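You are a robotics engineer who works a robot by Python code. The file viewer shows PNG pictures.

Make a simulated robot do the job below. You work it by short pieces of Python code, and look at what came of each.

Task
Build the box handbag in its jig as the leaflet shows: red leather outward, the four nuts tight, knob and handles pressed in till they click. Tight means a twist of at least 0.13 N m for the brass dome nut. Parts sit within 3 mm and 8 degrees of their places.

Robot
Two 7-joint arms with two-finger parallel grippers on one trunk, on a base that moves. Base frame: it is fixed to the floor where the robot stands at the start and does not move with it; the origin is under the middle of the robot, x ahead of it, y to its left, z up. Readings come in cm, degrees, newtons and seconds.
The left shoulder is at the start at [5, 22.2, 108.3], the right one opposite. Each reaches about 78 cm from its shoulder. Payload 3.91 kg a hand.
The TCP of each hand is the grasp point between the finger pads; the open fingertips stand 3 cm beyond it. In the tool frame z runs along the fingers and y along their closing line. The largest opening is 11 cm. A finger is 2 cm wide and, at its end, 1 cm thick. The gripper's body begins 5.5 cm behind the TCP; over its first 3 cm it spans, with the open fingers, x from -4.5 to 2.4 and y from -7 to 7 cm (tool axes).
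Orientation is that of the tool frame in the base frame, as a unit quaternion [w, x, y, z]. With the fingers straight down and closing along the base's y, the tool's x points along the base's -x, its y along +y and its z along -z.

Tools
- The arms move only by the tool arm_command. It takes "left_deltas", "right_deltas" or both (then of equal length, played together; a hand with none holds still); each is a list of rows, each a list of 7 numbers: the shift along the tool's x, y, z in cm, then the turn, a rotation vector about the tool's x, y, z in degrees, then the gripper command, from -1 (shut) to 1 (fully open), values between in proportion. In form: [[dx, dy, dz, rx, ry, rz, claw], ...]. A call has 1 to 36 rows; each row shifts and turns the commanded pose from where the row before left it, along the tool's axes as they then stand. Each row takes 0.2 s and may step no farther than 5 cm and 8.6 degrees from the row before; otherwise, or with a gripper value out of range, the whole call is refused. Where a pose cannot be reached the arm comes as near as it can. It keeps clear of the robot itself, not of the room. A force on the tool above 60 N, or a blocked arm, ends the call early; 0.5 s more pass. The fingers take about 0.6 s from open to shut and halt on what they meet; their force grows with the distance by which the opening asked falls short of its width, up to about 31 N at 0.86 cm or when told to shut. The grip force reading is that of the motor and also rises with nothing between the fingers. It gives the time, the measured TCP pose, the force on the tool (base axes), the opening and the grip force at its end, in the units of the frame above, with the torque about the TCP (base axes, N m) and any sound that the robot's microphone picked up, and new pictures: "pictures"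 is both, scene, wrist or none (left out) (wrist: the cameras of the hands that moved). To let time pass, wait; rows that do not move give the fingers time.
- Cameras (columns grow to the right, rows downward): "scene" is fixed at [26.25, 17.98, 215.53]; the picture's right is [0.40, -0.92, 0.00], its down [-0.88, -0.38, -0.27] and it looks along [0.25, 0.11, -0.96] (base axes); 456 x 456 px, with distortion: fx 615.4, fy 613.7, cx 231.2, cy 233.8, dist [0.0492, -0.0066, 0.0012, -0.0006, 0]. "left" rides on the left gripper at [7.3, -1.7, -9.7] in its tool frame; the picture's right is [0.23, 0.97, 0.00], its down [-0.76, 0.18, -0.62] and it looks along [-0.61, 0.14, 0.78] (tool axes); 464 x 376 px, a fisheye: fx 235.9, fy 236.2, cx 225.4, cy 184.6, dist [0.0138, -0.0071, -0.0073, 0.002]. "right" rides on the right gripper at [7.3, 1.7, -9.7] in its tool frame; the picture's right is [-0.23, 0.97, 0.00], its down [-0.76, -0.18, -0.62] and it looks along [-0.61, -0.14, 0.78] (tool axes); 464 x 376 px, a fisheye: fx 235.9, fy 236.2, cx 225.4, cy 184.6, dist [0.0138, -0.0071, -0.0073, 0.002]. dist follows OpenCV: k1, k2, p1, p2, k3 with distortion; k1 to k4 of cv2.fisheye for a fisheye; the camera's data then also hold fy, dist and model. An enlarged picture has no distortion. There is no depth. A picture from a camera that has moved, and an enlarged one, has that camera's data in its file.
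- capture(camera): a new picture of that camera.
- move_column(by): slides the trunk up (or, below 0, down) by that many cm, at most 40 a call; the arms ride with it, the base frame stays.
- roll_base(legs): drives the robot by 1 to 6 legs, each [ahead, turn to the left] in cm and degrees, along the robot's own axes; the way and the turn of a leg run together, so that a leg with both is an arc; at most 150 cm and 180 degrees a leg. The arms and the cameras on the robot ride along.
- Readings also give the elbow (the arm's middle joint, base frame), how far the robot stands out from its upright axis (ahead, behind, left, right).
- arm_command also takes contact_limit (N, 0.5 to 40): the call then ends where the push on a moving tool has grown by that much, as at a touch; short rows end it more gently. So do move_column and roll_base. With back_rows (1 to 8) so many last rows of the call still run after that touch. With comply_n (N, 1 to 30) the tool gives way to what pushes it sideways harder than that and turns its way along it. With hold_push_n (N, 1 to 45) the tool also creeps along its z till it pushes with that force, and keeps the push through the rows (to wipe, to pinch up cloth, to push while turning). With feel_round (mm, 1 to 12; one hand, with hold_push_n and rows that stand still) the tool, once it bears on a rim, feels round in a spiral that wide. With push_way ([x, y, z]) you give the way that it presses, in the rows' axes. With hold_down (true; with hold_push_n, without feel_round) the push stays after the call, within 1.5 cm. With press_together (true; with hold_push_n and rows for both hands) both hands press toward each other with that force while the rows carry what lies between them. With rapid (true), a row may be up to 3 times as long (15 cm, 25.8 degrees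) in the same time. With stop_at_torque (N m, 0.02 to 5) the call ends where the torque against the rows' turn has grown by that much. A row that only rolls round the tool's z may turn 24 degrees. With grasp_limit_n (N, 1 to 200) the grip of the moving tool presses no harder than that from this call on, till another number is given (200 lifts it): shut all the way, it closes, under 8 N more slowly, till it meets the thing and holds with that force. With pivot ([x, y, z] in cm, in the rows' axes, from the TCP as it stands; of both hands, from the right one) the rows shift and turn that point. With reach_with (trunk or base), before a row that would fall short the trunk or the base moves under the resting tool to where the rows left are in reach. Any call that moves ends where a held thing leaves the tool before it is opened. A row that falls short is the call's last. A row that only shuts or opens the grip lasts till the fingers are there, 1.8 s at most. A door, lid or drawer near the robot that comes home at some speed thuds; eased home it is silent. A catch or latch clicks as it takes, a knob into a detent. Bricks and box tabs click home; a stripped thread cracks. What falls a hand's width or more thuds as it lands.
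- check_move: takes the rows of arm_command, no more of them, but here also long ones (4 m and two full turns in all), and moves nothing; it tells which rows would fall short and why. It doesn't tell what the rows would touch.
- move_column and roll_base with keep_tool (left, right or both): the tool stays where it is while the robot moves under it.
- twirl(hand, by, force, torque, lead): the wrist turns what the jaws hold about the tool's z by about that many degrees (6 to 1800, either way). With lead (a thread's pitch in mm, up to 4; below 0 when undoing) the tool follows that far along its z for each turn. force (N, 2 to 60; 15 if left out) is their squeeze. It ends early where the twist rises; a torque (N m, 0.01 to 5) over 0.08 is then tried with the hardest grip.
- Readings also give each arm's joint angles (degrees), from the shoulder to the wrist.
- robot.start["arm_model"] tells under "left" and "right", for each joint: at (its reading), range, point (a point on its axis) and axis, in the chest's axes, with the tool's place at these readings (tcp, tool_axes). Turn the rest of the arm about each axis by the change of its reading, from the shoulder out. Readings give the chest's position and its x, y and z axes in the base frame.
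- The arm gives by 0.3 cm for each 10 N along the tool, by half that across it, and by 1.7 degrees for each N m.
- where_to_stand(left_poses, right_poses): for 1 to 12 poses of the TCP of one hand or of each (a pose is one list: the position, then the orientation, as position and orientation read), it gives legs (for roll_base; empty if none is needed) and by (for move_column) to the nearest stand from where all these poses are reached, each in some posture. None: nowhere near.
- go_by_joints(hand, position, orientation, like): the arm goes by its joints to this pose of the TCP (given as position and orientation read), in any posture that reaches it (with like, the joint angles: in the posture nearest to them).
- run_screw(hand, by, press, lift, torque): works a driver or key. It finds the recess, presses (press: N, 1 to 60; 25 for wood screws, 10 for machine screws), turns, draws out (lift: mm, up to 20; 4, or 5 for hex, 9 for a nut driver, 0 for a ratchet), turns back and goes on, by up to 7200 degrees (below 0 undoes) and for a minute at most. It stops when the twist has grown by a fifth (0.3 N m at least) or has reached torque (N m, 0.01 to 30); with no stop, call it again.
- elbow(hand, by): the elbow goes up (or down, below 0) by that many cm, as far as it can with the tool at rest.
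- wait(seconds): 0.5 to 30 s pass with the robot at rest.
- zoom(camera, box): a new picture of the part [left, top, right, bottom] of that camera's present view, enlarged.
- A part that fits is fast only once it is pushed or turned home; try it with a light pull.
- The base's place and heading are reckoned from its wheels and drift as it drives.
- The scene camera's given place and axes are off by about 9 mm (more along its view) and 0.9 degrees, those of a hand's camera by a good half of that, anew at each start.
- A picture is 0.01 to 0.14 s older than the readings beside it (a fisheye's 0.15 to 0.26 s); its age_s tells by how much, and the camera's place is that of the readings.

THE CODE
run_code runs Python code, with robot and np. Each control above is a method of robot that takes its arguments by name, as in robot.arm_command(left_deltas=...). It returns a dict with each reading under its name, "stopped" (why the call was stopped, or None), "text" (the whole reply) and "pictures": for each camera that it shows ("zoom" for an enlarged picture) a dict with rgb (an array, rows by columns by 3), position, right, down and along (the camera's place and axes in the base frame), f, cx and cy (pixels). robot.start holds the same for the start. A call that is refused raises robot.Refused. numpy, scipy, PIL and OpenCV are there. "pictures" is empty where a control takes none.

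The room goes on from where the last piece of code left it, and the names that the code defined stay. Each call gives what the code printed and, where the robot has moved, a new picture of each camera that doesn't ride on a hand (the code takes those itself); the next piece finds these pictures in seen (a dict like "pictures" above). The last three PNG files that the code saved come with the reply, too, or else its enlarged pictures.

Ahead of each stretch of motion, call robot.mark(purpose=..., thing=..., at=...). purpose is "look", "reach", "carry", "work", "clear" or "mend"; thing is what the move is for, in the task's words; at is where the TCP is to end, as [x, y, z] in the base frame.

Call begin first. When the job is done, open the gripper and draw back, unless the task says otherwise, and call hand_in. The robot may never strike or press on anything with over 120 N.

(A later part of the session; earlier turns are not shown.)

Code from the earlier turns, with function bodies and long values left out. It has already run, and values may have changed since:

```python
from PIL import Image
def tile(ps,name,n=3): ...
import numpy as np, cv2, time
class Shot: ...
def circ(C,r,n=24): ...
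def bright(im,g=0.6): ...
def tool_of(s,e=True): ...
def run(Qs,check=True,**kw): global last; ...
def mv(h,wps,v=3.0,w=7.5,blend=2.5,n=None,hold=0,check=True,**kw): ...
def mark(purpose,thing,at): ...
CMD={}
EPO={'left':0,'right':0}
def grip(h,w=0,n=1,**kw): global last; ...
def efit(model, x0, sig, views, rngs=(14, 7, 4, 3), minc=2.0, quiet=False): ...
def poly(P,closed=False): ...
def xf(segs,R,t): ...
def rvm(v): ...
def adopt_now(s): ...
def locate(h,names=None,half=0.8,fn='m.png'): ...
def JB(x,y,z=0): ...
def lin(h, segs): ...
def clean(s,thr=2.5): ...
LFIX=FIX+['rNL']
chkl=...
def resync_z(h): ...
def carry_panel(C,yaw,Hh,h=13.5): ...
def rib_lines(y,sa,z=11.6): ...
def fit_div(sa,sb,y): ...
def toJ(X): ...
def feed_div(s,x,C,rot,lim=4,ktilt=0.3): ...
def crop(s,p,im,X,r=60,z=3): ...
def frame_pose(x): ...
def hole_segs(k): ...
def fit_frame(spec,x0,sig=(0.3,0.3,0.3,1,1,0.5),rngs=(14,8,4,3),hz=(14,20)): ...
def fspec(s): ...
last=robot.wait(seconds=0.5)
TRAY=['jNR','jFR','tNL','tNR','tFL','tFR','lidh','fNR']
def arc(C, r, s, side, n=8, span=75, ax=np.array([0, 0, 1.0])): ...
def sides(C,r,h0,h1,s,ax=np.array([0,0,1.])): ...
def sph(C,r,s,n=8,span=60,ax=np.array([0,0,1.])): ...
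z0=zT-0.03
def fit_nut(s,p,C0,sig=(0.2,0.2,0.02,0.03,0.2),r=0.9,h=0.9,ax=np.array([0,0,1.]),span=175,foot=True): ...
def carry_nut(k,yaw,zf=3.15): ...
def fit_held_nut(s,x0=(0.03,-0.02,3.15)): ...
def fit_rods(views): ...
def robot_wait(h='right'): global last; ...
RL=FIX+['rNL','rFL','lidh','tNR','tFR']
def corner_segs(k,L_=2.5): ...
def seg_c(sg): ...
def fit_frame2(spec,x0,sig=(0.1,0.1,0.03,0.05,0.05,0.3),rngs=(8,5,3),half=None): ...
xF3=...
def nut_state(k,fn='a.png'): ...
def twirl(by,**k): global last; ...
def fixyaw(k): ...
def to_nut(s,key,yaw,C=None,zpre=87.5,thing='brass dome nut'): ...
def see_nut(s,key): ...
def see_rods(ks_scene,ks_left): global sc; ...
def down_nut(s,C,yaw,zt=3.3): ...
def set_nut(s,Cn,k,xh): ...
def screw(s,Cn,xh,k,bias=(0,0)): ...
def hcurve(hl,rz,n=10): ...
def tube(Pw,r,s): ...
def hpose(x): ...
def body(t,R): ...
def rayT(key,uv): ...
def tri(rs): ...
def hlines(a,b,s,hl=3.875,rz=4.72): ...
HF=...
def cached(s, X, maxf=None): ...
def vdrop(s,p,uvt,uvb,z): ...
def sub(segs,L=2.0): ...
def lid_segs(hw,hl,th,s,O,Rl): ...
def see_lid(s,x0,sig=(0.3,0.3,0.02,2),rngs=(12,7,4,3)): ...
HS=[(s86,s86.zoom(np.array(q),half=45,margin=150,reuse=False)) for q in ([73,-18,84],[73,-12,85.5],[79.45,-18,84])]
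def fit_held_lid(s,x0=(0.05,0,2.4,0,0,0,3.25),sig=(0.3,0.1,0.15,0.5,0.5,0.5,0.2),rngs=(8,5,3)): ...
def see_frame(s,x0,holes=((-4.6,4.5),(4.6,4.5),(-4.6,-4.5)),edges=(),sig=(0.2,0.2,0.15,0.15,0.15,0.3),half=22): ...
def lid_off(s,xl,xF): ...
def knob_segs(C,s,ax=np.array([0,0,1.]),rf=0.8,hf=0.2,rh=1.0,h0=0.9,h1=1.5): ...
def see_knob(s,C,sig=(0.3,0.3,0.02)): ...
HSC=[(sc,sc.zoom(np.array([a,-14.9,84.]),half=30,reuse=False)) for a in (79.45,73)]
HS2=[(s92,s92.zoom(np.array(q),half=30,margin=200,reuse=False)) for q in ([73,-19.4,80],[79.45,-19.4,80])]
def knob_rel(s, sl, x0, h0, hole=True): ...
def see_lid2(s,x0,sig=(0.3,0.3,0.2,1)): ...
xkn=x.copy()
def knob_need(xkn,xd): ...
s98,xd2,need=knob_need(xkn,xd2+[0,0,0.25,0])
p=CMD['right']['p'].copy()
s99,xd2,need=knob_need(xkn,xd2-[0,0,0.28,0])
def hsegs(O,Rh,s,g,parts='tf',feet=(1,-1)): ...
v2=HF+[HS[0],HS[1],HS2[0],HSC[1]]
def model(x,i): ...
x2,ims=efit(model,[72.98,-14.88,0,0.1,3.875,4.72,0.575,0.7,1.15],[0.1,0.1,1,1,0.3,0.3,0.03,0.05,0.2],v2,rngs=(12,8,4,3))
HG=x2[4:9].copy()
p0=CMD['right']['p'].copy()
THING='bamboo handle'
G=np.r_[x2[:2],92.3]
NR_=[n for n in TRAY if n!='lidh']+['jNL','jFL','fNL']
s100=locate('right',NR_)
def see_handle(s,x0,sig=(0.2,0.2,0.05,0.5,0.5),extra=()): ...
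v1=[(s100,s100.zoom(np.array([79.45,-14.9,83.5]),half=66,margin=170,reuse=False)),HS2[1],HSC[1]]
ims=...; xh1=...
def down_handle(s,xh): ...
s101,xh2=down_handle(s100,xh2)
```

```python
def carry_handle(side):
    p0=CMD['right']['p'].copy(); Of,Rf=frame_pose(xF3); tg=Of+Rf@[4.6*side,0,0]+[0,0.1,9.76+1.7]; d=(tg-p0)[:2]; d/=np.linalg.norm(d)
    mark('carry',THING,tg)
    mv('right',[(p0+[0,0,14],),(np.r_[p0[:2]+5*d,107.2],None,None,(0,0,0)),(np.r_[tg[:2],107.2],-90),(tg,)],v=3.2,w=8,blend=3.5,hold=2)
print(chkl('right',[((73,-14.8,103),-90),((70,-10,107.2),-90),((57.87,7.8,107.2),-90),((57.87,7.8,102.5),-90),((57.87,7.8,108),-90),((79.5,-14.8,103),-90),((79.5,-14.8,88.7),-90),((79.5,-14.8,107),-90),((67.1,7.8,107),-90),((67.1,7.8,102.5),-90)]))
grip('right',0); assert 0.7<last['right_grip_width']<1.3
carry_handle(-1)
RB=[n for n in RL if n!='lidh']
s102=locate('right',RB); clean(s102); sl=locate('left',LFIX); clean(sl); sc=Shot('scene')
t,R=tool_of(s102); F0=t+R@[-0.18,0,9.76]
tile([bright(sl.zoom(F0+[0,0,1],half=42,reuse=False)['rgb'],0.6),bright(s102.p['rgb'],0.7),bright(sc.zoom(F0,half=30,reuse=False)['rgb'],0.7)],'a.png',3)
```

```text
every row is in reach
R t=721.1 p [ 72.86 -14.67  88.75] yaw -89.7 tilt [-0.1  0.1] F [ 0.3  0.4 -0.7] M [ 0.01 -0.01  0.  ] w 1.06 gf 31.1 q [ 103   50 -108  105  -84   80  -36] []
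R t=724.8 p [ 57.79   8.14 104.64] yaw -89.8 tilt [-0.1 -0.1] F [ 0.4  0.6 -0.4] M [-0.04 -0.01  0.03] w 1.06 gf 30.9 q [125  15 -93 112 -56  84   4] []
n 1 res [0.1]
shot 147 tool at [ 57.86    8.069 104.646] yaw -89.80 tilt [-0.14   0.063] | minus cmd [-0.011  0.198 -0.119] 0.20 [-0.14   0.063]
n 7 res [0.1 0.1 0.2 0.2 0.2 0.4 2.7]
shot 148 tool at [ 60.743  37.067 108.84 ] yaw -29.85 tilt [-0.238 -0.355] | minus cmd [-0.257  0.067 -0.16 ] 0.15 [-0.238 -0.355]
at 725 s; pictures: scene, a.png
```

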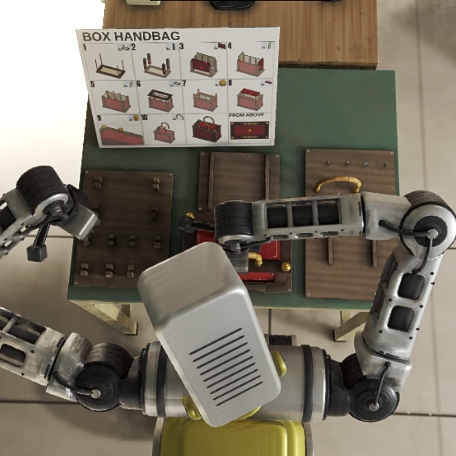

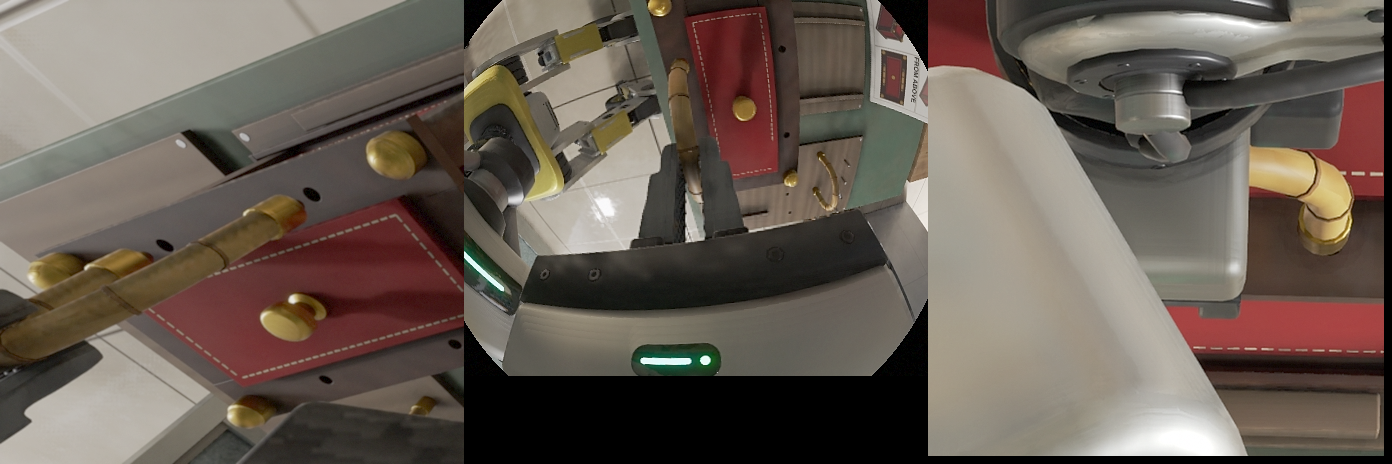

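```python
xFr=np.array([-0.01,-0.12,13.285,0,0,0.05])
def hfit(s,sl,side,x0=None,holesL=None,sig0=(0.3,0.3,0.2,1.5,1.5,1.0),show=True):
    Of,Rf=frame_pose(xFr); Oh=Of+Rf@[4.6*side,0,0]
    if x0 is None:
        t,R=tool_of(s); x0=np.r_[Rf.T@(t+R@HIN[:3]-Oh),HIN[3:]]
    W=lambda q:Of+Rf@np.array(q,float)
    hp=lambda x:(Oh+Rf@x[:3],Rf@rvm(x[3:6]))
    O,Rh=hp(np.array(x0))
    hole=lambda a,b:xf(poly(circ((a,b,0),0.35,14)),Rf,Of)
    edge=lambda a,b:xf(sub([(a,b)],1.5),Rf,Of)
    it=[]
    Z=lambda ss,X,h:ss.zoom(X,half=h,margin=170,reuse=False)
    it.append((s,Z(s,O+Rh@[0,4.2,2],30),lambda O,Rh:hsegs(O,Rh,s,HG,feet=(1,))[:4]+hsegs(O,Rh,s,HG,feet=(1,))[12:16]+hsegs(O,Rh,s,HG,'f',feet=(1,)),True))
    it.append((s,Z(s,O+Rh@[0,2.2,7.6],36),lambda O,Rh:hsegs(O,Rh,s,HG,'t')[2:5]+hsegs(O,Rh,s,HG,'t')[14:17],True))
    o=-side
    it.append((s,Z(s,W([4.6*o+0.7*o,4.5,0]),22),hole(4.6*o,4.5)+edge((6.1*o,2,0),(6.1*o,7,0)),False) if side<0 else (s,Z(s,W([-5.5,7,0]),36),edge((-6.1,2,0),(-6.1,8.5,0)),False))
    if side<0: it.append((s,Z(s,W([5.3,-4.5,0]),18),hole(4.6,-4.5)+edge((6.1,-7,0),(6.1,-2,0)),False))
    else: it.append((s,Z(s,W([-0.5,10,0]),45),edge((-3.8,11.1,0),(3.8,11.1,0)),False))
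    it.append((s,Z(s,W([6.1*side,6,0]),28),edge((6.1*side,4,0),(6.1*side,8.5,0)),False))
    it.append((sl,Z(sl,O+Rh@[0,4.5,1.5],15),lambda O,Rh:[g for k,g in enumerate(hsegs(O,Rh,sl,HG,'t')) if k in (0,1,12,13)]+hsegs(O,Rh,sl,HG,'f',feet=(1,)),True))
    it.append((sl,Z(sl,O+Rh@[0,-4.5,1.2],13),lambda O,Rh:[g for k,g in enumerate(hsegs(O,Rh,sl,HG,'t')) if k in (11,23)]+hsegs(O,Rh,sl,HG,'f',feet=(-1,)),True))
    for a,b in (holesL or [(-4.6,4.5),(-4.6,-4.5),(4.6,4.5),(4.6,-4.5)]):
        it.append((sl,Z(sl,W([a,b,0]),8),hole(a,b),False))
    def model(x,i):
        ss,p,g,mov=it[i]; sh=x[6:9] if ss is s else x[9:12]
        sg=g(*hp(x)) if mov else g
        return [(np.array(a)+sh,np.array(b)+sh) for a,b in sg]
    x,ims=efit(model,np.r_[x0,np.zeros(6)],np.r_[sig0,[0.12]*6],[(a[0],a[1]) for a in it],rngs=(16,10,6,4,3))
    Rh=rvm(x[3:6]); print('feet off holes',[np.round(x[:3]+Rh@[0,k,0]-[0,k,0],2) for k in (4.5,-4.5)])
    if show: tile([cv2.resize(i,(290,290)) for i in ims],'a.png',4)
    return x
HIN=np.array([-0.18,0.0,9.76,0,0,0.])
xH=hfit(s102,sl,-1)
```

```text
fit [ 0.004  0.221  1.61   0.053 -0.432 -0.011  0.06  -0.025 -0.038 -0.026  0.007  0.027] sd [0.007 0.01  0.01  0.081 0.051 0.043 0.003 0.007 0.009 0.006 0.023 0.019] n [73, 61, 68, 58, 36, 75, 41, 28, 28, 28, 28]
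feet off holes [array([0.  , 0.22, 1.61]), array([0.  , 0.22, 1.61])]
at 725 s; pictures: a.png
```

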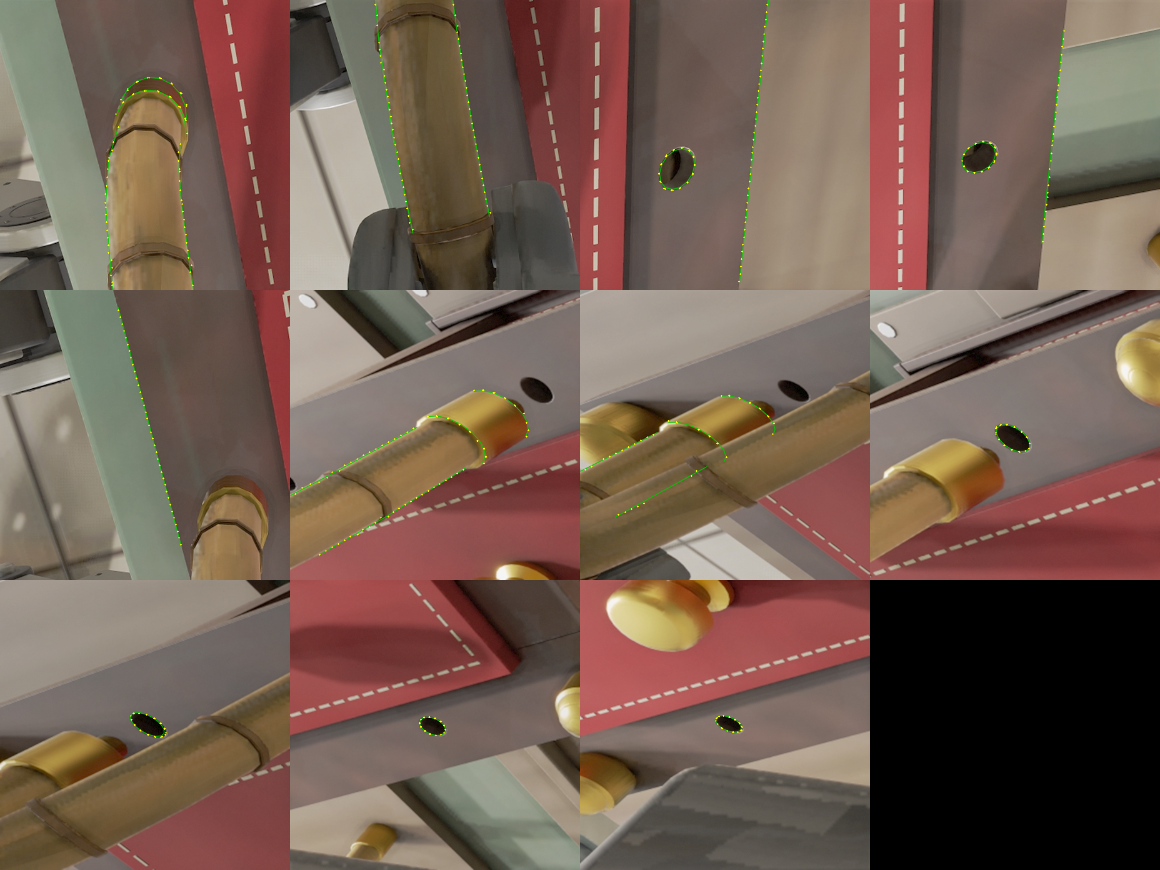

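```python
def hin(s,x,side):
    Of,Rf=frame_pose(xFr); t,R=tool_of(s); return np.r_[R.T@(Of+Rf@(np.array([4.6*side,0,0])+x[:3])-t),x[3:6]]
HIN=hin(s102,xH,-1); print(HIN)
p=CMD['right']['p']+np.array([0,-0.09,-0.8])
mark('carry',THING,p+[0,0,-0.8])
Q=lin('right',[(p,None,None,None,0.28)]); run({'right':np.r_[Q,Q[-1:],Q[-1:]]})
s103=locate('right',RB); clean(s103); sl=locate('left',LFIX); clean(sl); xH=hfit(s103,sl,-1)
```

```text
[-0.123  0.021  9.728  0.053 -0.432 -0.011]
R t=725.9 p [ 57.64   7.91 103.79] yaw -89.7 tilt [-0.2  0. ] F [-0.3 -1.1  0.1] M [-0.   -0.03 -0.03] w 1.06 gf 30.7 q [124  15 -93 113 -57  83   4] []
n 1 res [0.1]
shot 150 tool at [ 57.849   7.91  103.859] yaw -89.73 tilt [-0.149  0.039] | minus cmd [-0.022  0.129 -0.106] 0.27 [-0.149  0.039]
n 7 res [0.1 0.1 0.2 0.3 0.3 0.4 3. ]
shot 151 tool at [ 60.744  37.084 108.845] yaw -29.81 tilt [-0.247 -0.324] | minus cmd [-0.256  0.084 -0.155] 0.19 [-0.247 -0.324]
fit [-0.008  0.066  0.86  -0.064 -0.492  0.001  0.068 -0.03  -0.029 -0.012 -0.001  0.021] sd [0.006 0.009 0.011 0.086 0.049 0.04  0.003 0.006 0.008 0.006 0.024 0.019] n [71, 62, 68, 59, 37, 72, 47, 25, 26, 28, 28]
feet off holes [array([-0.01,  0.07,  0.85]), array([-0.01,  0.07,  0.86])]
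at 726 s; pictures: scene, a.png
```

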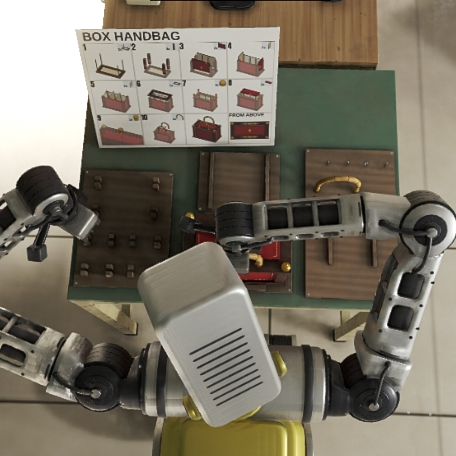

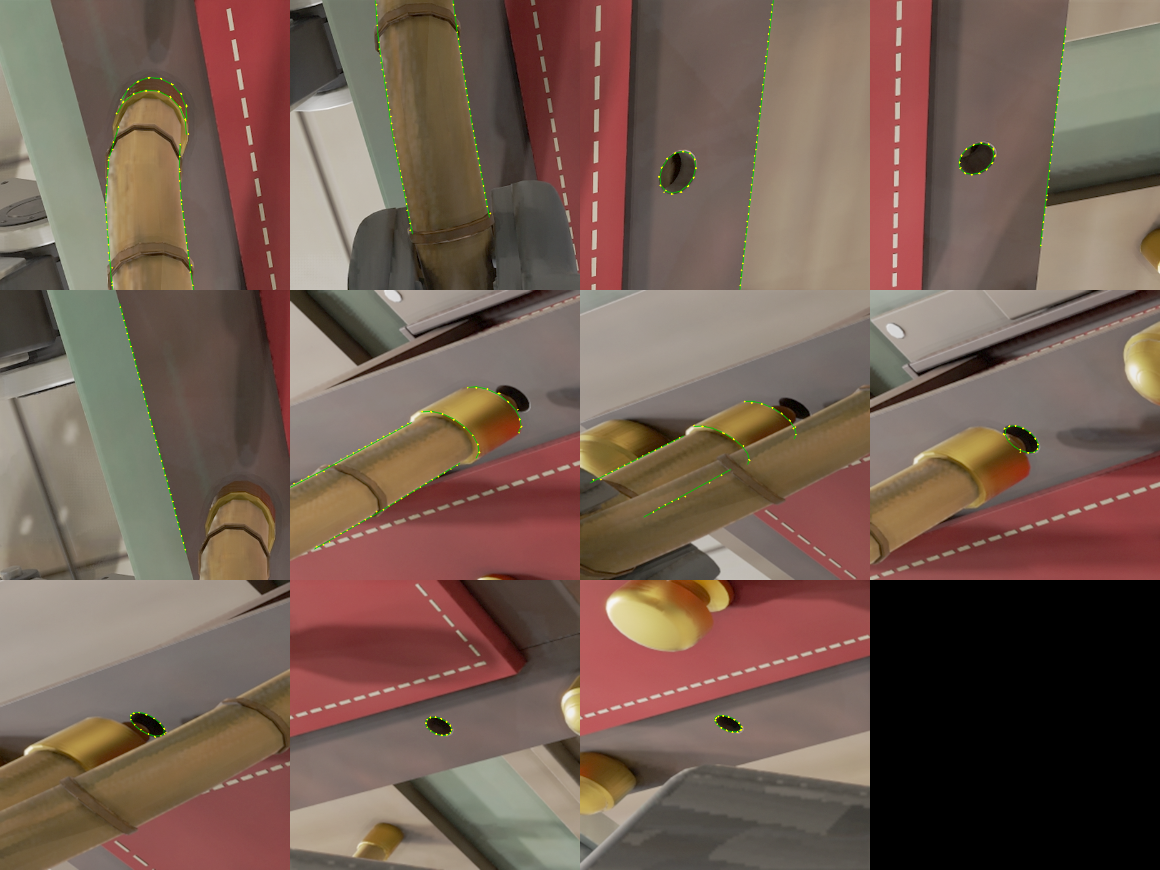

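```python
p=CMD['right']['p']+np.array([0,-0.02,0])
mark('work',THING,p+[0,0,-0.86])
Q=lin('right',[(p+[0,0,-1.25],None,None,None,0.14)])
run({'right':Q},contact_limit=5); EPO['right']+=1
robot_wait(); s104=locate('right',RB); clean(s104); sl=locate('left',LFIX); clean(sl); xH=hfit(s104,sl,-1,holesL=[(4.6,4.5),(4.6,-4.5)])
```

```text
R t=728.1 p [ 57.87   7.9  103.1 ] yaw -89.6 tilt [-0.1  0.1] F [-0.9 -0.5 -1.6] M [0.05 0.02 0.  ] w 1.06 gf 31.1 q [124  15 -94 114 -58  82   5] ['heard: snap', "stopped in row 9 (right hand): the force on the tool changed by as much as was asked; the commanded pose now lies on the row's line, as far along as t"]
R t=728.6 p [ 57.87   7.9  103.1 ] yaw -89.6 tilt [-0.1  0.1] F [-0.9 -0.2 -1.7] M [0.08 0.01 0.01] w 1.06 gf 30.9 q [124  15 -94 114 -58  82   5] []
n 1 res [0.1]
shot 152 tool at [ 57.899   7.892 103.042] yaw -89.67 tilt [-0.081  0.117] | minus cmd [0.028 0.131 0.327] 0.33 [-0.081  0.117]
n 7 res [0.1 0.1 0.2 0.3 0.3 0.4 2.9]
shot 153 tool at [ 60.734  37.08  108.852] yaw -29.82 tilt [-0.246 -0.345] | minus cmd [-0.266  0.08  -0.148] 0.18 [-0.246 -0.345]
fit [ 0.003 -0.002  0.002 -0.108  0.199  0.014  0.002  0.014  0.021 -0.022  0.018  0.034] sd [0.007 0.009 0.012 0.093 0.05  0.044 0.003 0.006 0.008 0.009 0.029 0.023] n [70, 63, 68, 60, 38, 68, 46, 28, 28]
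feet off holes [array([ 0.  , -0.  , -0.01]), array([ 0.  , -0.  ,  0.01])]
at 729 s; pictures: scene, a.png
```

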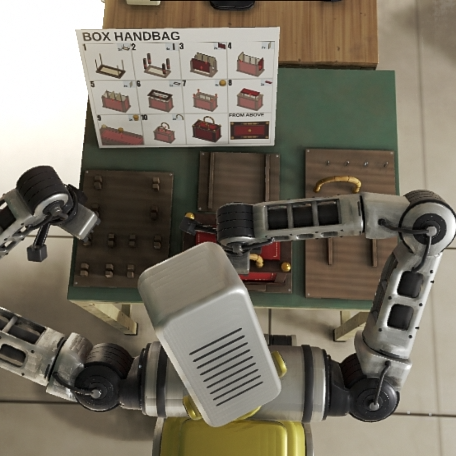

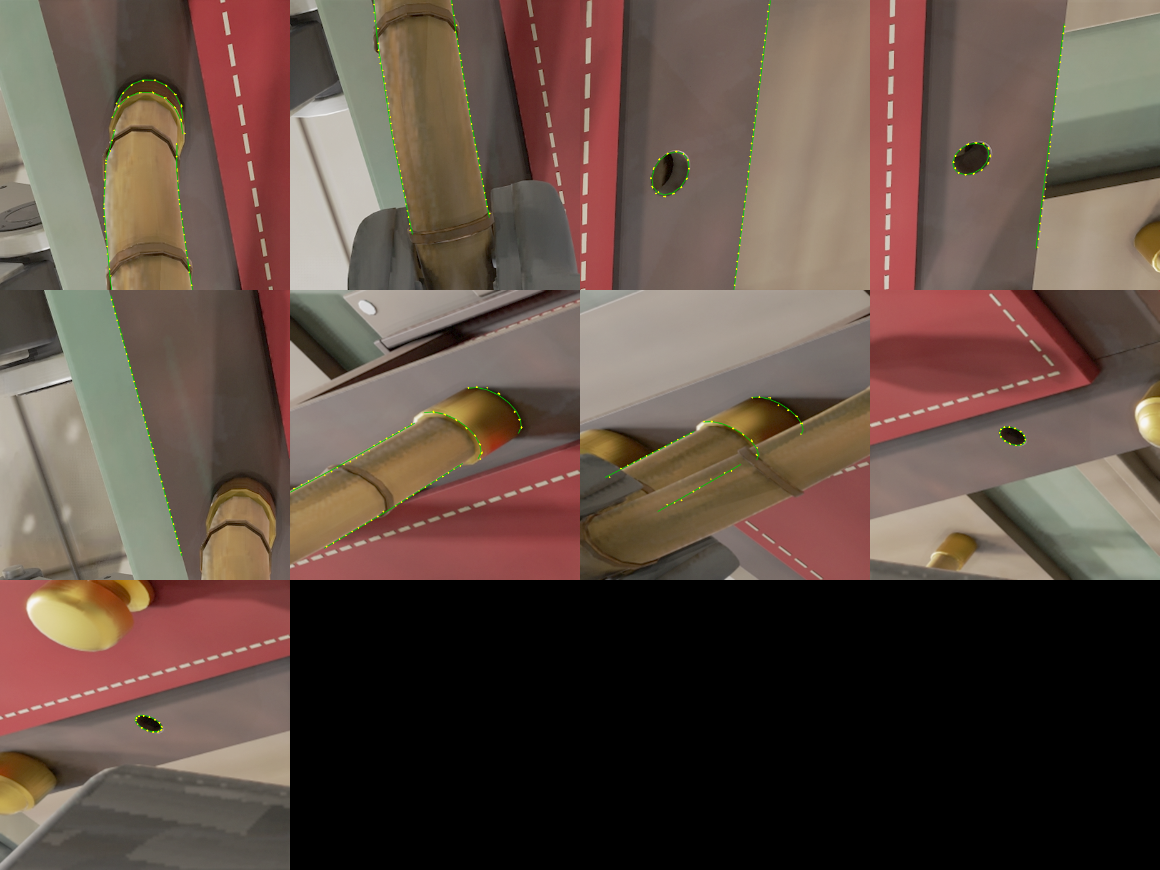

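```python
def press_pull(s,up=0.08):
    adopt_now(s); p=CMD['right']['p'].copy()
    mark('work',THING,p)
    Q=lin('right',[(p+[0,0,-0.35],None,None,None,0.18)]); run({'right':np.r_[Q,Q[-1:],Q[-1:]]})
    Q=lin('right',[(p+[0,0,up],None,None,None,0.15)]); run({'right':np.r_[Q,Q[-1:],Q[-1:],Q[-1:]]})
press_pull(s104)
s105=locate('right',RB); clean(s105); sl=locate('left',LFIX); clean(sl); xH=hfit(s105,sl,-1,holesL=[(4.6,4.5),(4.6,-4.5)],show=False)
Image.fromarray(bright(sl.zoom(JB(-3,2,15),half=45,reuse=False)['rgb'],0.6)).save('a.png')
```

```text
R t=729.5 p [ 57.86   7.9  103.1 ] yaw -89.6 tilt [-0.1  0.1] F [ 0.6 -0.1  4. ] M [ 0.01  0.02 -0.01] w 1.06 gf 30.8 q [124  15 -94 114 -58  82   5] []
R t=730.8 p [ 57.83   7.9  103.1 ] yaw -89.6 tilt [-0.2  0. ] F [ 2.4 -0.8 -6.6] M [ 0.1  -0.01  0.  ] w 1.06 gf 31.1 q [124  15 -94 114 -58  82   5] []
n 1 res [0.1]
shot 154 tool at [ 57.876   7.888 103.087] yaw -89.67 tilt [-0.125  0.073] | minus cmd [-0.023 -0.004 -0.035] -0.00 [-0.044 -0.044]
n 7 res [0.1 0.1 0.1 0.2 0.2 0.3 3. ]
shot 155 tool at [ 60.769  37.094 108.851] yaw -29.82 tilt [-0.251 -0.318] | minus cmd [-0.231  0.094 -0.149] 0.18 [-0.251 -0.318]
fit [ 0.001  0.003  0.019 -0.147  0.216  0.008 -0.018  0.005  0.061 -0.07   0.035  0.052] sd [0.007 0.009 0.013 0.1   0.05  0.043 0.003 0.006 0.008 0.008 0.028 0.023] n [69, 63, 68, 60, 38, 72, 42, 28, 28]
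feet off holes [array([0.  , 0.  , 0.01]), array([0.  , 0.  , 0.03])]
at 731 s; pictures: scene, a.png
```

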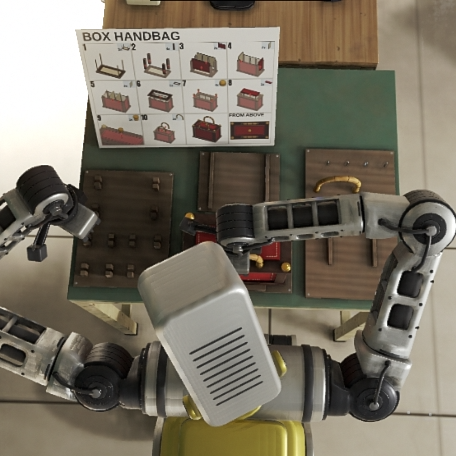

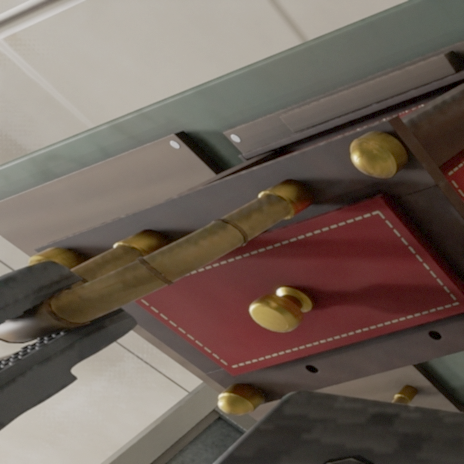

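```python
p0=CMD['right']['p'].copy()
mark('clear',THING,p0+[0,0,4])
run({'right':lin('right',[(p0+[0,0,-0.18],None,0,None,1),(p0+[0,0,-0.19],None,1.8,None,1),(p0+[0,0,-0.18],None,2.6,None,1),(p0+[0,0,-0.1],None,2.8,None,1)])})
G=np.r_[xh1[:2],92.3]
mark('reach',THING,G)
mv('right',[(np.r_[p0[:2],109],None,3.0,(0,0,0)),(np.r_[G[:2]+[-2.2,2.3],102],-90+xh1[3],3.0),(G+[0,0,3],),(G,)],v=3.4,w=8.2,blend=3,hold=2)
s106=locate('right',NR_); clean(s106)
xh1b,ims=see_handle(s106,np.r_[xh1[:2],z0,xh1[2:4]]); tile(ims+[bright(s106.p['rgb'],0.7)],'a.png',3)
```

```text
R t=733.2 p [ 57.79   7.73 103.32] yaw -90.3 tilt [0. 0.] F [-0.5  0.4  0.4] M [ 0.01 -0.   -0.02] w 2.88 gf 0.2 q [124  15 -94 114 -58  82   5] []
R t=736.6 p [ 79.42 -14.96  92.47] yaw -90.3 tilt [ 0.1 -0.1] F [-0.3  0.6 -0.4] M [-0.01  0.01  0.03] w 3.02 gf 0.0 q [ 104   42 -105   87  -80   85  -46] []
n 6 res [0.1 0.2 0.2 0.3 0.3 0.6]
shot 156 tool at [ 79.492 -15.043  92.441] yaw -90.22 tilt [-0.036 -0.085] | minus cmd [-0.011 -0.203  0.141] -0.11 [-0.036 -0.085]
fit [ 79.556 -14.825  79.001  -0.029   0.188] sd [0.013 0.012 0.034 0.098 0.094] n [70, 75]
at 737 s; pictures: scene, a.png
```

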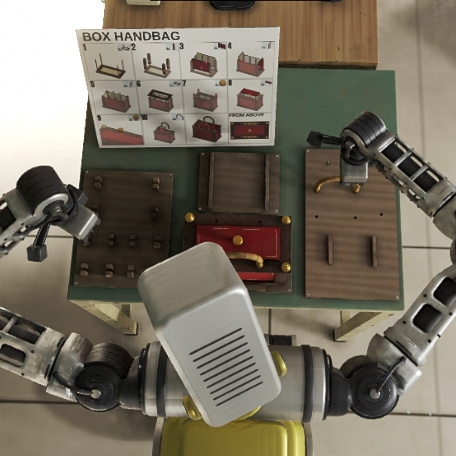

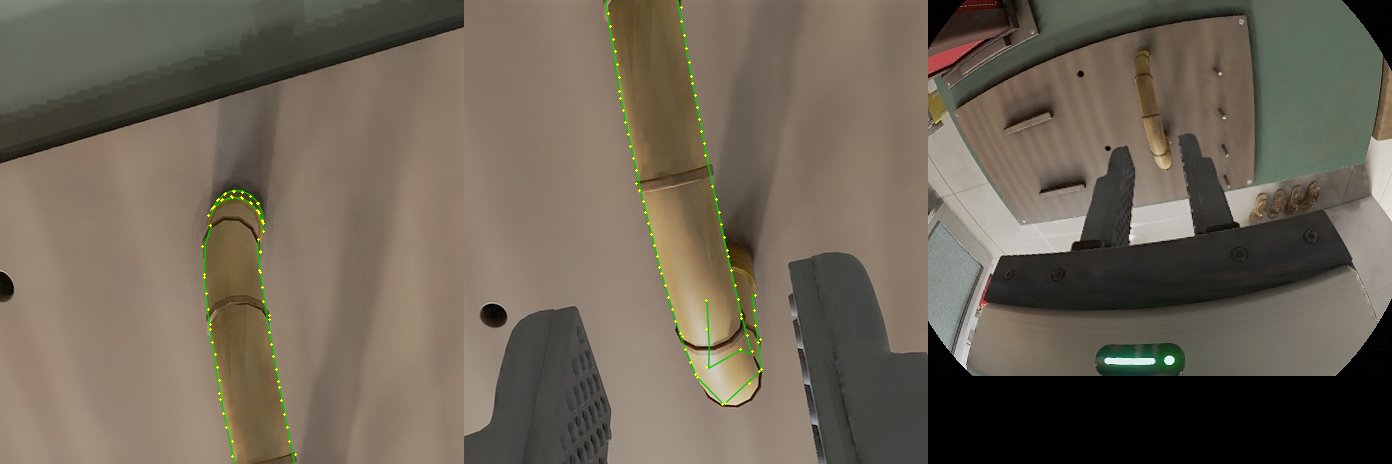

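```python
def down_handle(s,xh):
    ap=xh[:3]+rvm([0,xh[3],xh[4]])@[0,0,8.59]; G=ap+[0,0,1.2]
    mark('reach',THING,G)
    Q=lin('right',[(G+[0,0,2.0],-90+xh[4],2.8,None,0.7),(G,None,2.4,None,0.5)])
    run({'right':np.r_[Q,Q[-1:],Q[-1:]]},contact_limit=4); assert not last['stopped']
    s=locate('right',NR_); clean(s); x,ims=see_handle(s,xh); t,R=tool_of(s); ap=x[:3]+rvm([0,x[3],x[4]])@[0,0,8.59]; api=R.T@(ap-t); print('apex in tool',api); tile(ims+[bright(s.p['rgb'],0.7)],'a.png',3)
    return s,x,api
s107,xh1b,api=down_handle(s106,xh1b)
```

```text
R t=738.6 p [ 79.34 -14.94  89.02] yaw -90.3 tilt [ 0.1 -0.1] F [0.6 0.1 0.2] M [-0.01  0.05  0.  ] w 2.5 gf 0.1 q [ 100   42 -106   88  -82   81  -46] []
n 4 res [0.1 0.2 0.2 0.2]
shot 157 tool at [ 79.397 -14.963  88.964] yaw -90.17 tilt [-0.02  -0.106] | minus cmd [-0.154 -0.138  0.173] -0.36 [-0.02  -0.106]
fit [ 79.564 -14.835  78.973   0.069   0.167] sd [0.011 0.01  0.026 0.077 0.074] n [69, 83]
apex in tool [0.13  0.174 1.401]
at 739 s; pictures: scene, a.png
```

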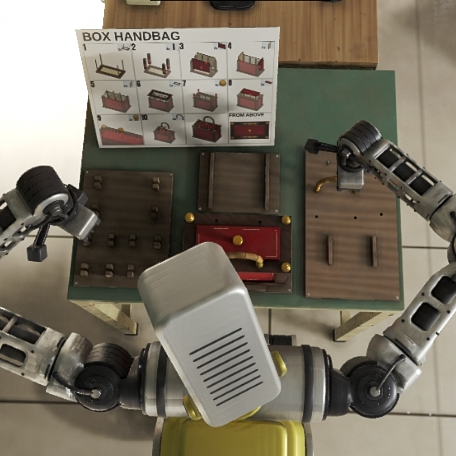

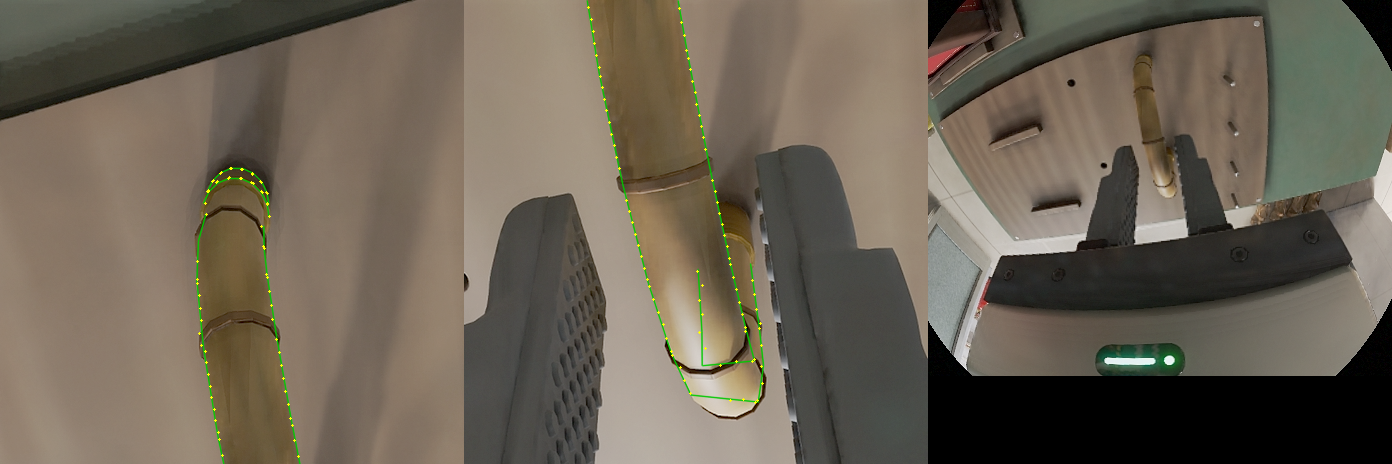

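```python
grip('right',0); assert 0.7<last['right_grip_width']<1.3
p0=CMD['right']['p'].copy(); Of,Rf=frame_pose(xFr); tg=Of+Rf@[4.6,0,0]+[-0.08,-0.13,10.0+1.6]; d=(tg-p0)[:2]; d/=np.linalg.norm(d)
mark('carry',THING,tg)
mv('right',[(p0+[0,0,14],),(np.r_[p0[:2]+5*d,107.4],None,None,(0,0,0)),(np.r_[tg[:2],107.4],-90),(tg,)],v=3.2,w=8,blend=3.5,hold=2)
s108=locate('right',RB); clean(s108); sl=locate('left',LFIX); clean(sl); sc=Shot('scene')
t,R=tool_of(s108); F0=t+R@[0.13,0.1,10]
tile([bright(sl.zoom(F0+[0,0,1],half=42,reuse=False)['rgb'],0.6),bright(s108.p['rgb'],0.7),bright(sc.zoom(F0,half=30,reuse=False)['rgb'],0.7)],'a.png',3)
```

```text
R t=739.2 p [ 79.35 -14.93  89.03] yaw -90.3 tilt [ 0.1 -0.1] F [ 0.7 -0.4  0.6] M [0.03 0.03 0.03] w 1.05 gf 30.9 q [ 100   42 -106   88  -82   81  -46] []
R t=742.7 p [ 66.82   7.63 105.17] yaw -90.3 tilt [ 0.1 -0.1] F [-0.1 -0.1 -0.6] M [ 0.03 -0.01  0.03] w 1.05 gf 31.2 q [119  14 -95  95 -62  90 -10] []
n 4 res [0.1 0.2 0.3 0.5]
shot 158 tool at [ 66.96    7.523 105.099] yaw -90.19 tilt [-0.017 -0.193] | minus cmd [-0.027 -0.08   0.191] -0.19 [-0.017 -0.193]
n 7 res [0.1 0.1 0.1 0.2 0.3 0.4 2.9]
shot 159 tool at [ 60.756  37.07  108.844] yaw -29.85 tilt [-0.243 -0.348] | minus cmd [-0.244  0.07  -0.156] 0.15 [-0.243 -0.348]
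at 743 s; pictures: scene, a.png
```

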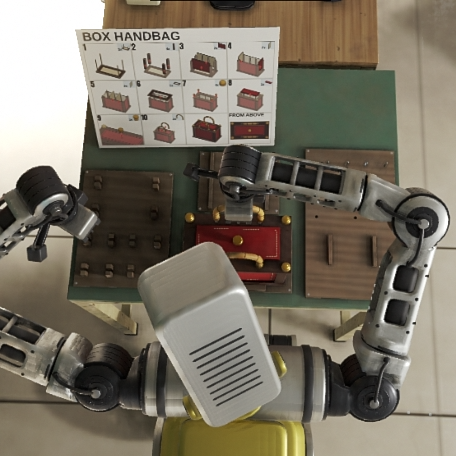

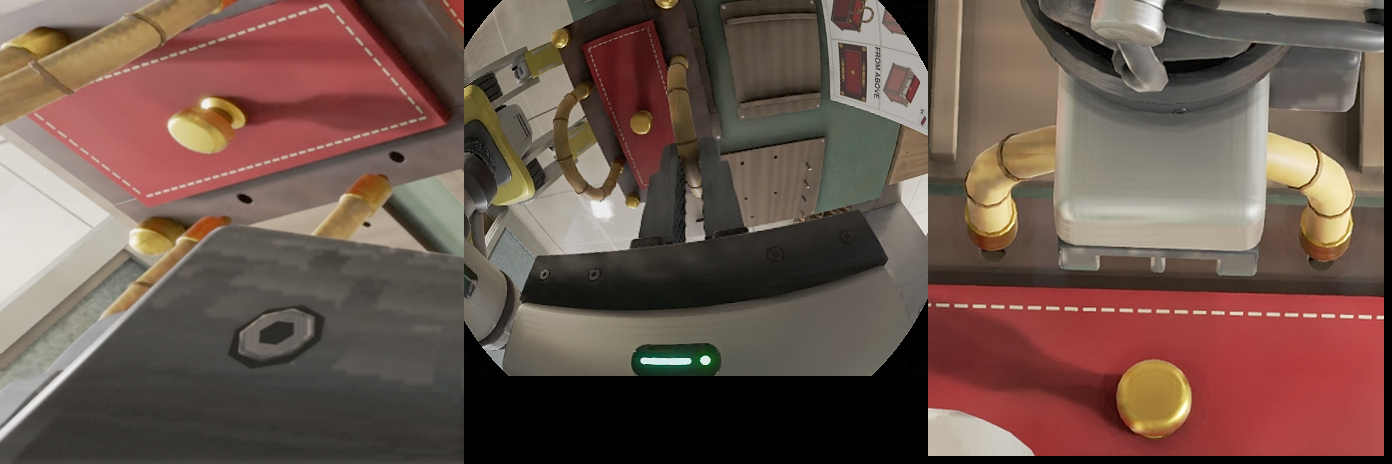

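```python
def hfit2(s,sl,sc,x0=None,holes=True,show=True):
    Of,Rf=frame_pose(xFr); Oh=Of+Rf@[4.6,0,0]; On=Of+Rf@[-4.6,0,0]
    if x0 is None:
        t,R=tool_of(s); x0=np.r_[Rf.T@(t+R@HIN[:3]-Oh),HIN[3:]]
    W=lambda q:Of+Rf@np.array(q,float); hp=lambda x:(Oh+Rf@x[:3],Rf@rvm(x[3:6])); O,Rh=hp(np.array(x0))
    hole=lambda a,b:xf(poly(circ((a,b,0),0.35,14)),Rf,Of); edge=lambda a,b:xf(sub([(a,b)],1.5),Rf,Of)
    Z=lambda ss,X,h:ss.zoom(X,half=h,margin=170,reuse=False); pick=lambda L,ks:[L[k] for k in ks]
    it=[(s,Z(s,O+Rh@[0,4.2,2],30),lambda O,Rh:pick(hsegs(O,Rh,s,HG,'t'),(0,1,2,3,12,13,14,15))+hsegs(O,Rh,s,HG,'f',feet=(1,)),True),
        (s,Z(s,O+Rh@[0,2.2,7.6],36),lambda O,Rh:pick(hsegs(O,Rh,s,HG,'t'),(2,3,4,14,15,16)),True),
        (s,Z(s,W([-5,5,1]),24),hsegs(On,Rf,s,HG,'f',feet=(1,))+edge((-6.1,4,0),(-6.1,8.5,0)),False),
        (s,Z(s,W([-5,-4.5,1]),18),hsegs(On,Rf,s,HG,'f',feet=(-1,))+edge((-6.1,-8,0),(-6.1,-5.5,0)),False),
        (s,Z(s,W([6.1,6.5,0]),26),edge((6.1,5,0),(6.1,8.5,0)),False),
        (s,Z(s,W([0,11.1,0]),42),edge((-3.5,11.1,0),(3.5,11.1,0)),False),
        (sl,Z(sl,O+Rh@[0,4.5,1.2],12),lambda O,Rh:pick(hsegs(O,Rh,sl,HG,'t'),(0,12))+hsegs(O,Rh,sl,HG,'f',feet=(1,)),True),
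        (sl,Z(sl,W([-4.6,4.5,0.7]),11),hsegs(On,Rf,sl,HG,'f',feet=(1,)),False)]
    if holes: it+=[(sl,Z(sl,W([4.6,b,0]),8),hole(4.6,b),False) for b in (4.5,-4.5)]
    for k in (1,-1):
        p=Z(sc,O+Rh@[0,4.5*k,1.5],9)
        it.append((sc,p,lambda O,Rh,k=k:hsegs(O,Rh,sc,HG,'f',feet=(k,))+pick(hsegs(O,Rh,sc,HG,'t'),(0,12) if k>0 else (11,23)),True))
        if holes: it.append((sc,p,arc(W([4.6,4.5*k,0]),0.35,sc,1,8,70),False))
    it.append((sc,Z(sc,W([-4.6,-4.5,0.5]),9),hsegs(On,Rf,sc,HG,'f',feet=(-1,))+edge((-6.1,-6,0),(-6.1,-3,0)),False))
    it.append((sc,Z(sc,W([2,-10.5,0]),16),edge((-1,-11.1,0),(3.5,-11.1,0)),False))
    def model(x,i):
        ss,p,g,mov=it[i]; sh=x[6:9] if ss is s else x[9:12] if ss is sl else x[12:15]
        return [(np.array(a)+sh,np.array(b)+sh) for a,b in (g(*hp(x)) if mov else g)]
    x,ims=efit(model,np.r_[x0,np.zeros(9)],np.r_[(0.3,0.3,0.2,1.5,1.5,1.0),[0.1]*9],[(a[0],a[1]) for a in it],rngs=(18,12,7,4,3))
    Rh=rvm(x[3:6]); print('feet off holes',[np.round(x[:3]+Rh@[0,k,0]-[0,k,0],2) for k in (4.5,-4.5)])
    if show: tile([cv2.resize(i,(270,270)) for i in ims],'a.png',5)
    return x
HIN=np.array([0.13,0.08,9.99,0,-0.5,0.])
xH=hfit2(s108,sl,sc)
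```

```text
fit [ 0.05  -0.038  1.896 -0.146 -0.544 -0.3   -0.068 -0.066 -0.061 -0.043 -0.032 -0.002 -0.015 -0.019 -0.198] sd [0.007 0.007 0.017 0.156 0.055 0.07  0.004 0.004 0.009 0.012 0.028 0.024 0.013 0.004 0.051] n [67, 62, 59, 35, 30, 25, 50, 32, 28, 28, 40, 16, 39, 16, 51, 27]
feet off holes [array([ 0.07, -0.04,  1.88]), array([ 0.03, -0.04,  1.91])]
at 743 s; pictures: a.png
```

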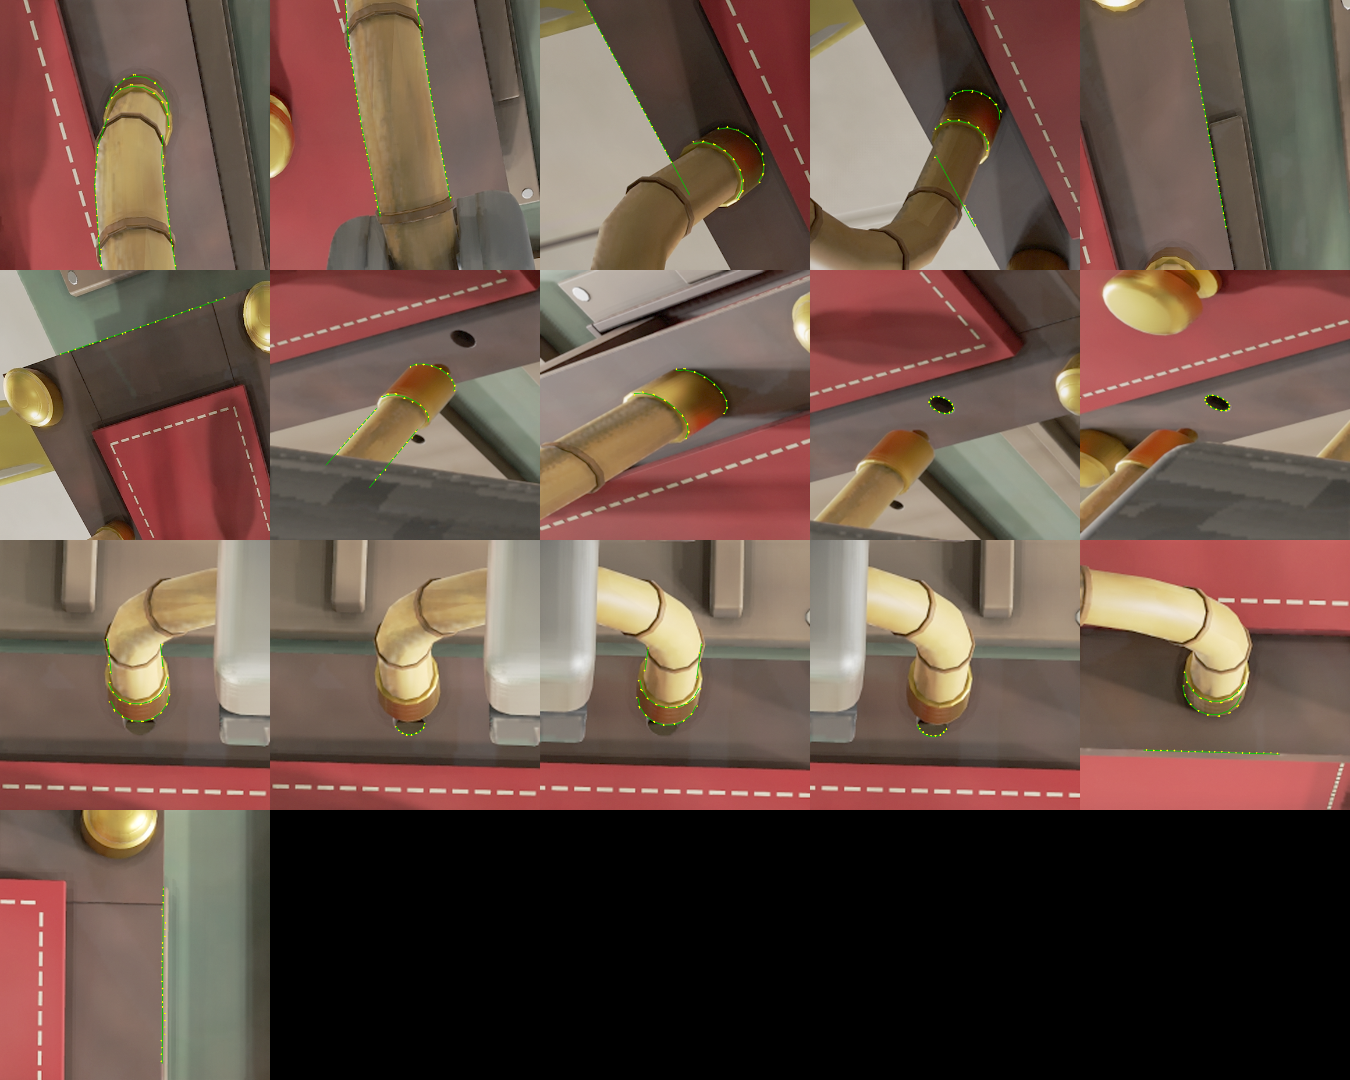

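```python
HIN=hin(s108,xH,1); print(HIN)
p=CMD['right']['p']+np.array([-0.04,0.02,-1.0])
mark('carry',THING,p+[0,0,-0.9])
Q=lin('right',[(p,CMD['right']['yaw']+0.25,None,None,0.3)]); run({'right':np.r_[Q,Q[-1:],Q[-1:]]})
s109=locate('right',RB); clean(s109); sl=locate('left',LFIX); clean(sl); sc=Shot('scene'); xH=hfit2(s109,sl,sc,holes=False,show=False)
tile([bright(sl.zoom(JB(4.6,0,14),half=26,reuse=False)['rgb'],0.6),bright(sc.zoom(JB(4.6,0,14),half=30,reuse=False)['rgb'],0.7)],'a.png',2)
```

```text
[ 0.175  0.123  9.895 -0.146 -0.544 -0.3  ]
R t=744.0 p [ 66.83   7.55 104.08] yaw -90.3 tilt [ 0.1 -0.1] F [-0.4 -0.6 -0.9] M [0.02 0.03 0.01] w 1.05 gf 30.6 q [118  14 -96  96 -63  89 -10] []
n 4 res [0.3 0.5 0.5 0.6]
shot 161 tool at [ 66.888   7.575 104.028] yaw -90.14 tilt [ 0.005 -0.13 ] | minus cmd [-0.059 -0.048  0.12 ] -0.39 [ 0.005 -0.13 ]
n 7 res [0.1 0.2 0.2 0.2 0.2 0.3 2.9]
shot 162 tool at [ 60.747  37.081 108.843] yaw -29.83 tilt [-0.244 -0.318] | minus cmd [-0.253  0.081 -0.157] 0.17 [-0.244 -0.318]
fit [-0.057  0.073  0.796 -0.138 -0.421 -0.298 -0.044 -0.059  0.01  -0.059 -0.063 -0.023 -0.048 -0.124 -0.005] sd [0.008 0.008 0.02  0.171 0.064 0.078 0.003 0.004 0.008 0.012 0.034 0.034 0.015 0.006 0.065] n [61, 61, 60, 38, 30, 26, 48, 30, 38, 38, 49, 27]
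feet off holes [array([-0.03,  0.07,  0.79]), array([-0.08,  0.07,  0.81])]
at 744 s; pictures: scene, a.png
```

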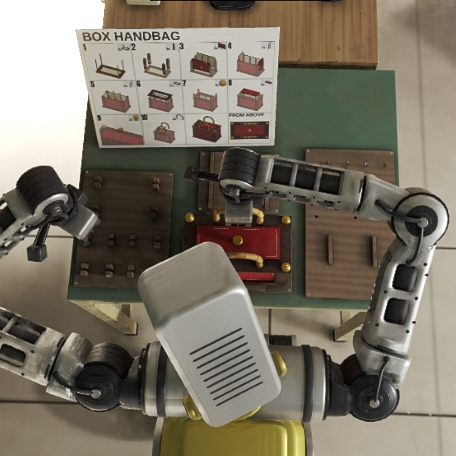

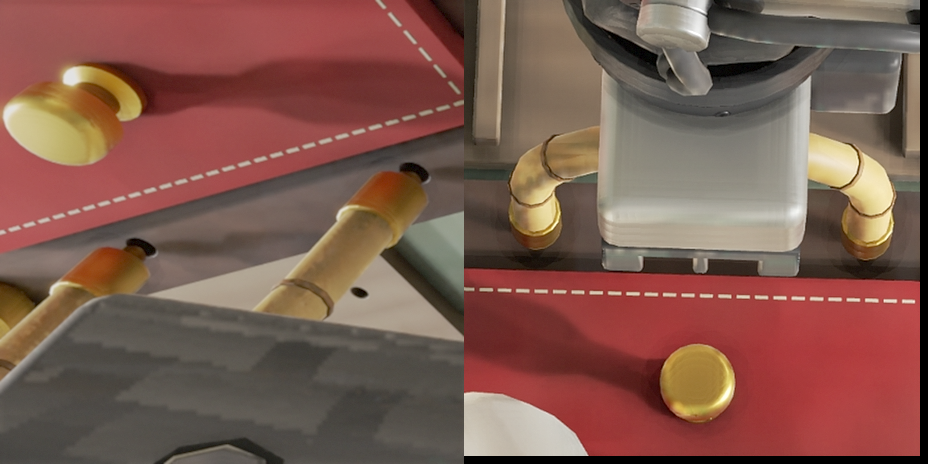

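```python
p=CMD['right']['p']+np.array([0.02,-0.02,0])
mark('work',THING,p+[0,0,-0.8])
Q=lin('right',[(p+[0,0,-1.25],None,None,None,0.14)])
run({'right':Q},contact_limit=5); EPO['right']+=1
robot_wait(); s110=locate('right',RB); clean(s110); sl=locate('left',LFIX); clean(sl); sc=Shot('scene'); xH=hfit2(s110,sl,sc,holes=False,show=False)
tile([bright(sl.zoom(JB(4.6,0,14),half=26,reuse=False)['rgb'],0.6),bright(sc.zoom(JB(4.6,0,14),half=30,reuse=False)['rgb'],0.7)],'a.png',2)
```

```text
R t=746.2 p [ 66.98   7.66 103.3 ] yaw -90.2 tilt [-0.  -0.2] F [ 1.7  0.6 -0.1] M [ 0.02 -0.04  0.03] w 1.05 gf 31.2 q [118  15 -96  97 -64  88 -10] ['heard: snap', "stopped in row 8 (right hand): the force on the tool changed by as much as was asked; the commanded pose now lies on the row's line, as far along as t"]
R t=746.7 p [ 66.97   7.66 103.3 ] yaw -90.2 tilt [-0.  -0.2] F [2.4 0.2 0.2] M [ 0.01 -0.03 -0.02] w 1.05 gf 31.0 q [118  15 -96  97 -64  88 -10] []
n 4 res [0.2 0.3 0.4 0.5]
shot 164 tool at [ 67.032   7.611 103.249] yaw -90.13 tilt [-0.017 -0.201] | minus cmd [0.064 0.008 0.59 ] -0.38 [-0.017 -0.201]
n 7 res [0.1 0.1 0.1 0.3 0.3 0.4 3. ]
shot 165 tool at [ 60.767  37.091 108.839] yaw -29.82 tilt [-0.252 -0.315] | minus cmd [-0.233  0.091 -0.161] 0.18 [-0.252 -0.315]
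fit [-0.013  0.055  0.049 -0.395  0.181 -0.452 -0.045 -0.051 -0.021 -0.069 -0.093 -0.038 -0.053 -0.126 -0.021] sd [0.008 0.007 0.019 0.171 0.056 0.082 0.003 0.004 0.008 0.012 0.034 0.034 0.014 0.006 0.063] n [72, 62, 59, 37, 33, 27, 49, 28, 34, 35, 47, 27]
feet off holes [array([0.02, 0.05, 0.02]), array([-0.05,  0.06,  0.08])]
at 747 s; pictures: scene, a.png
```

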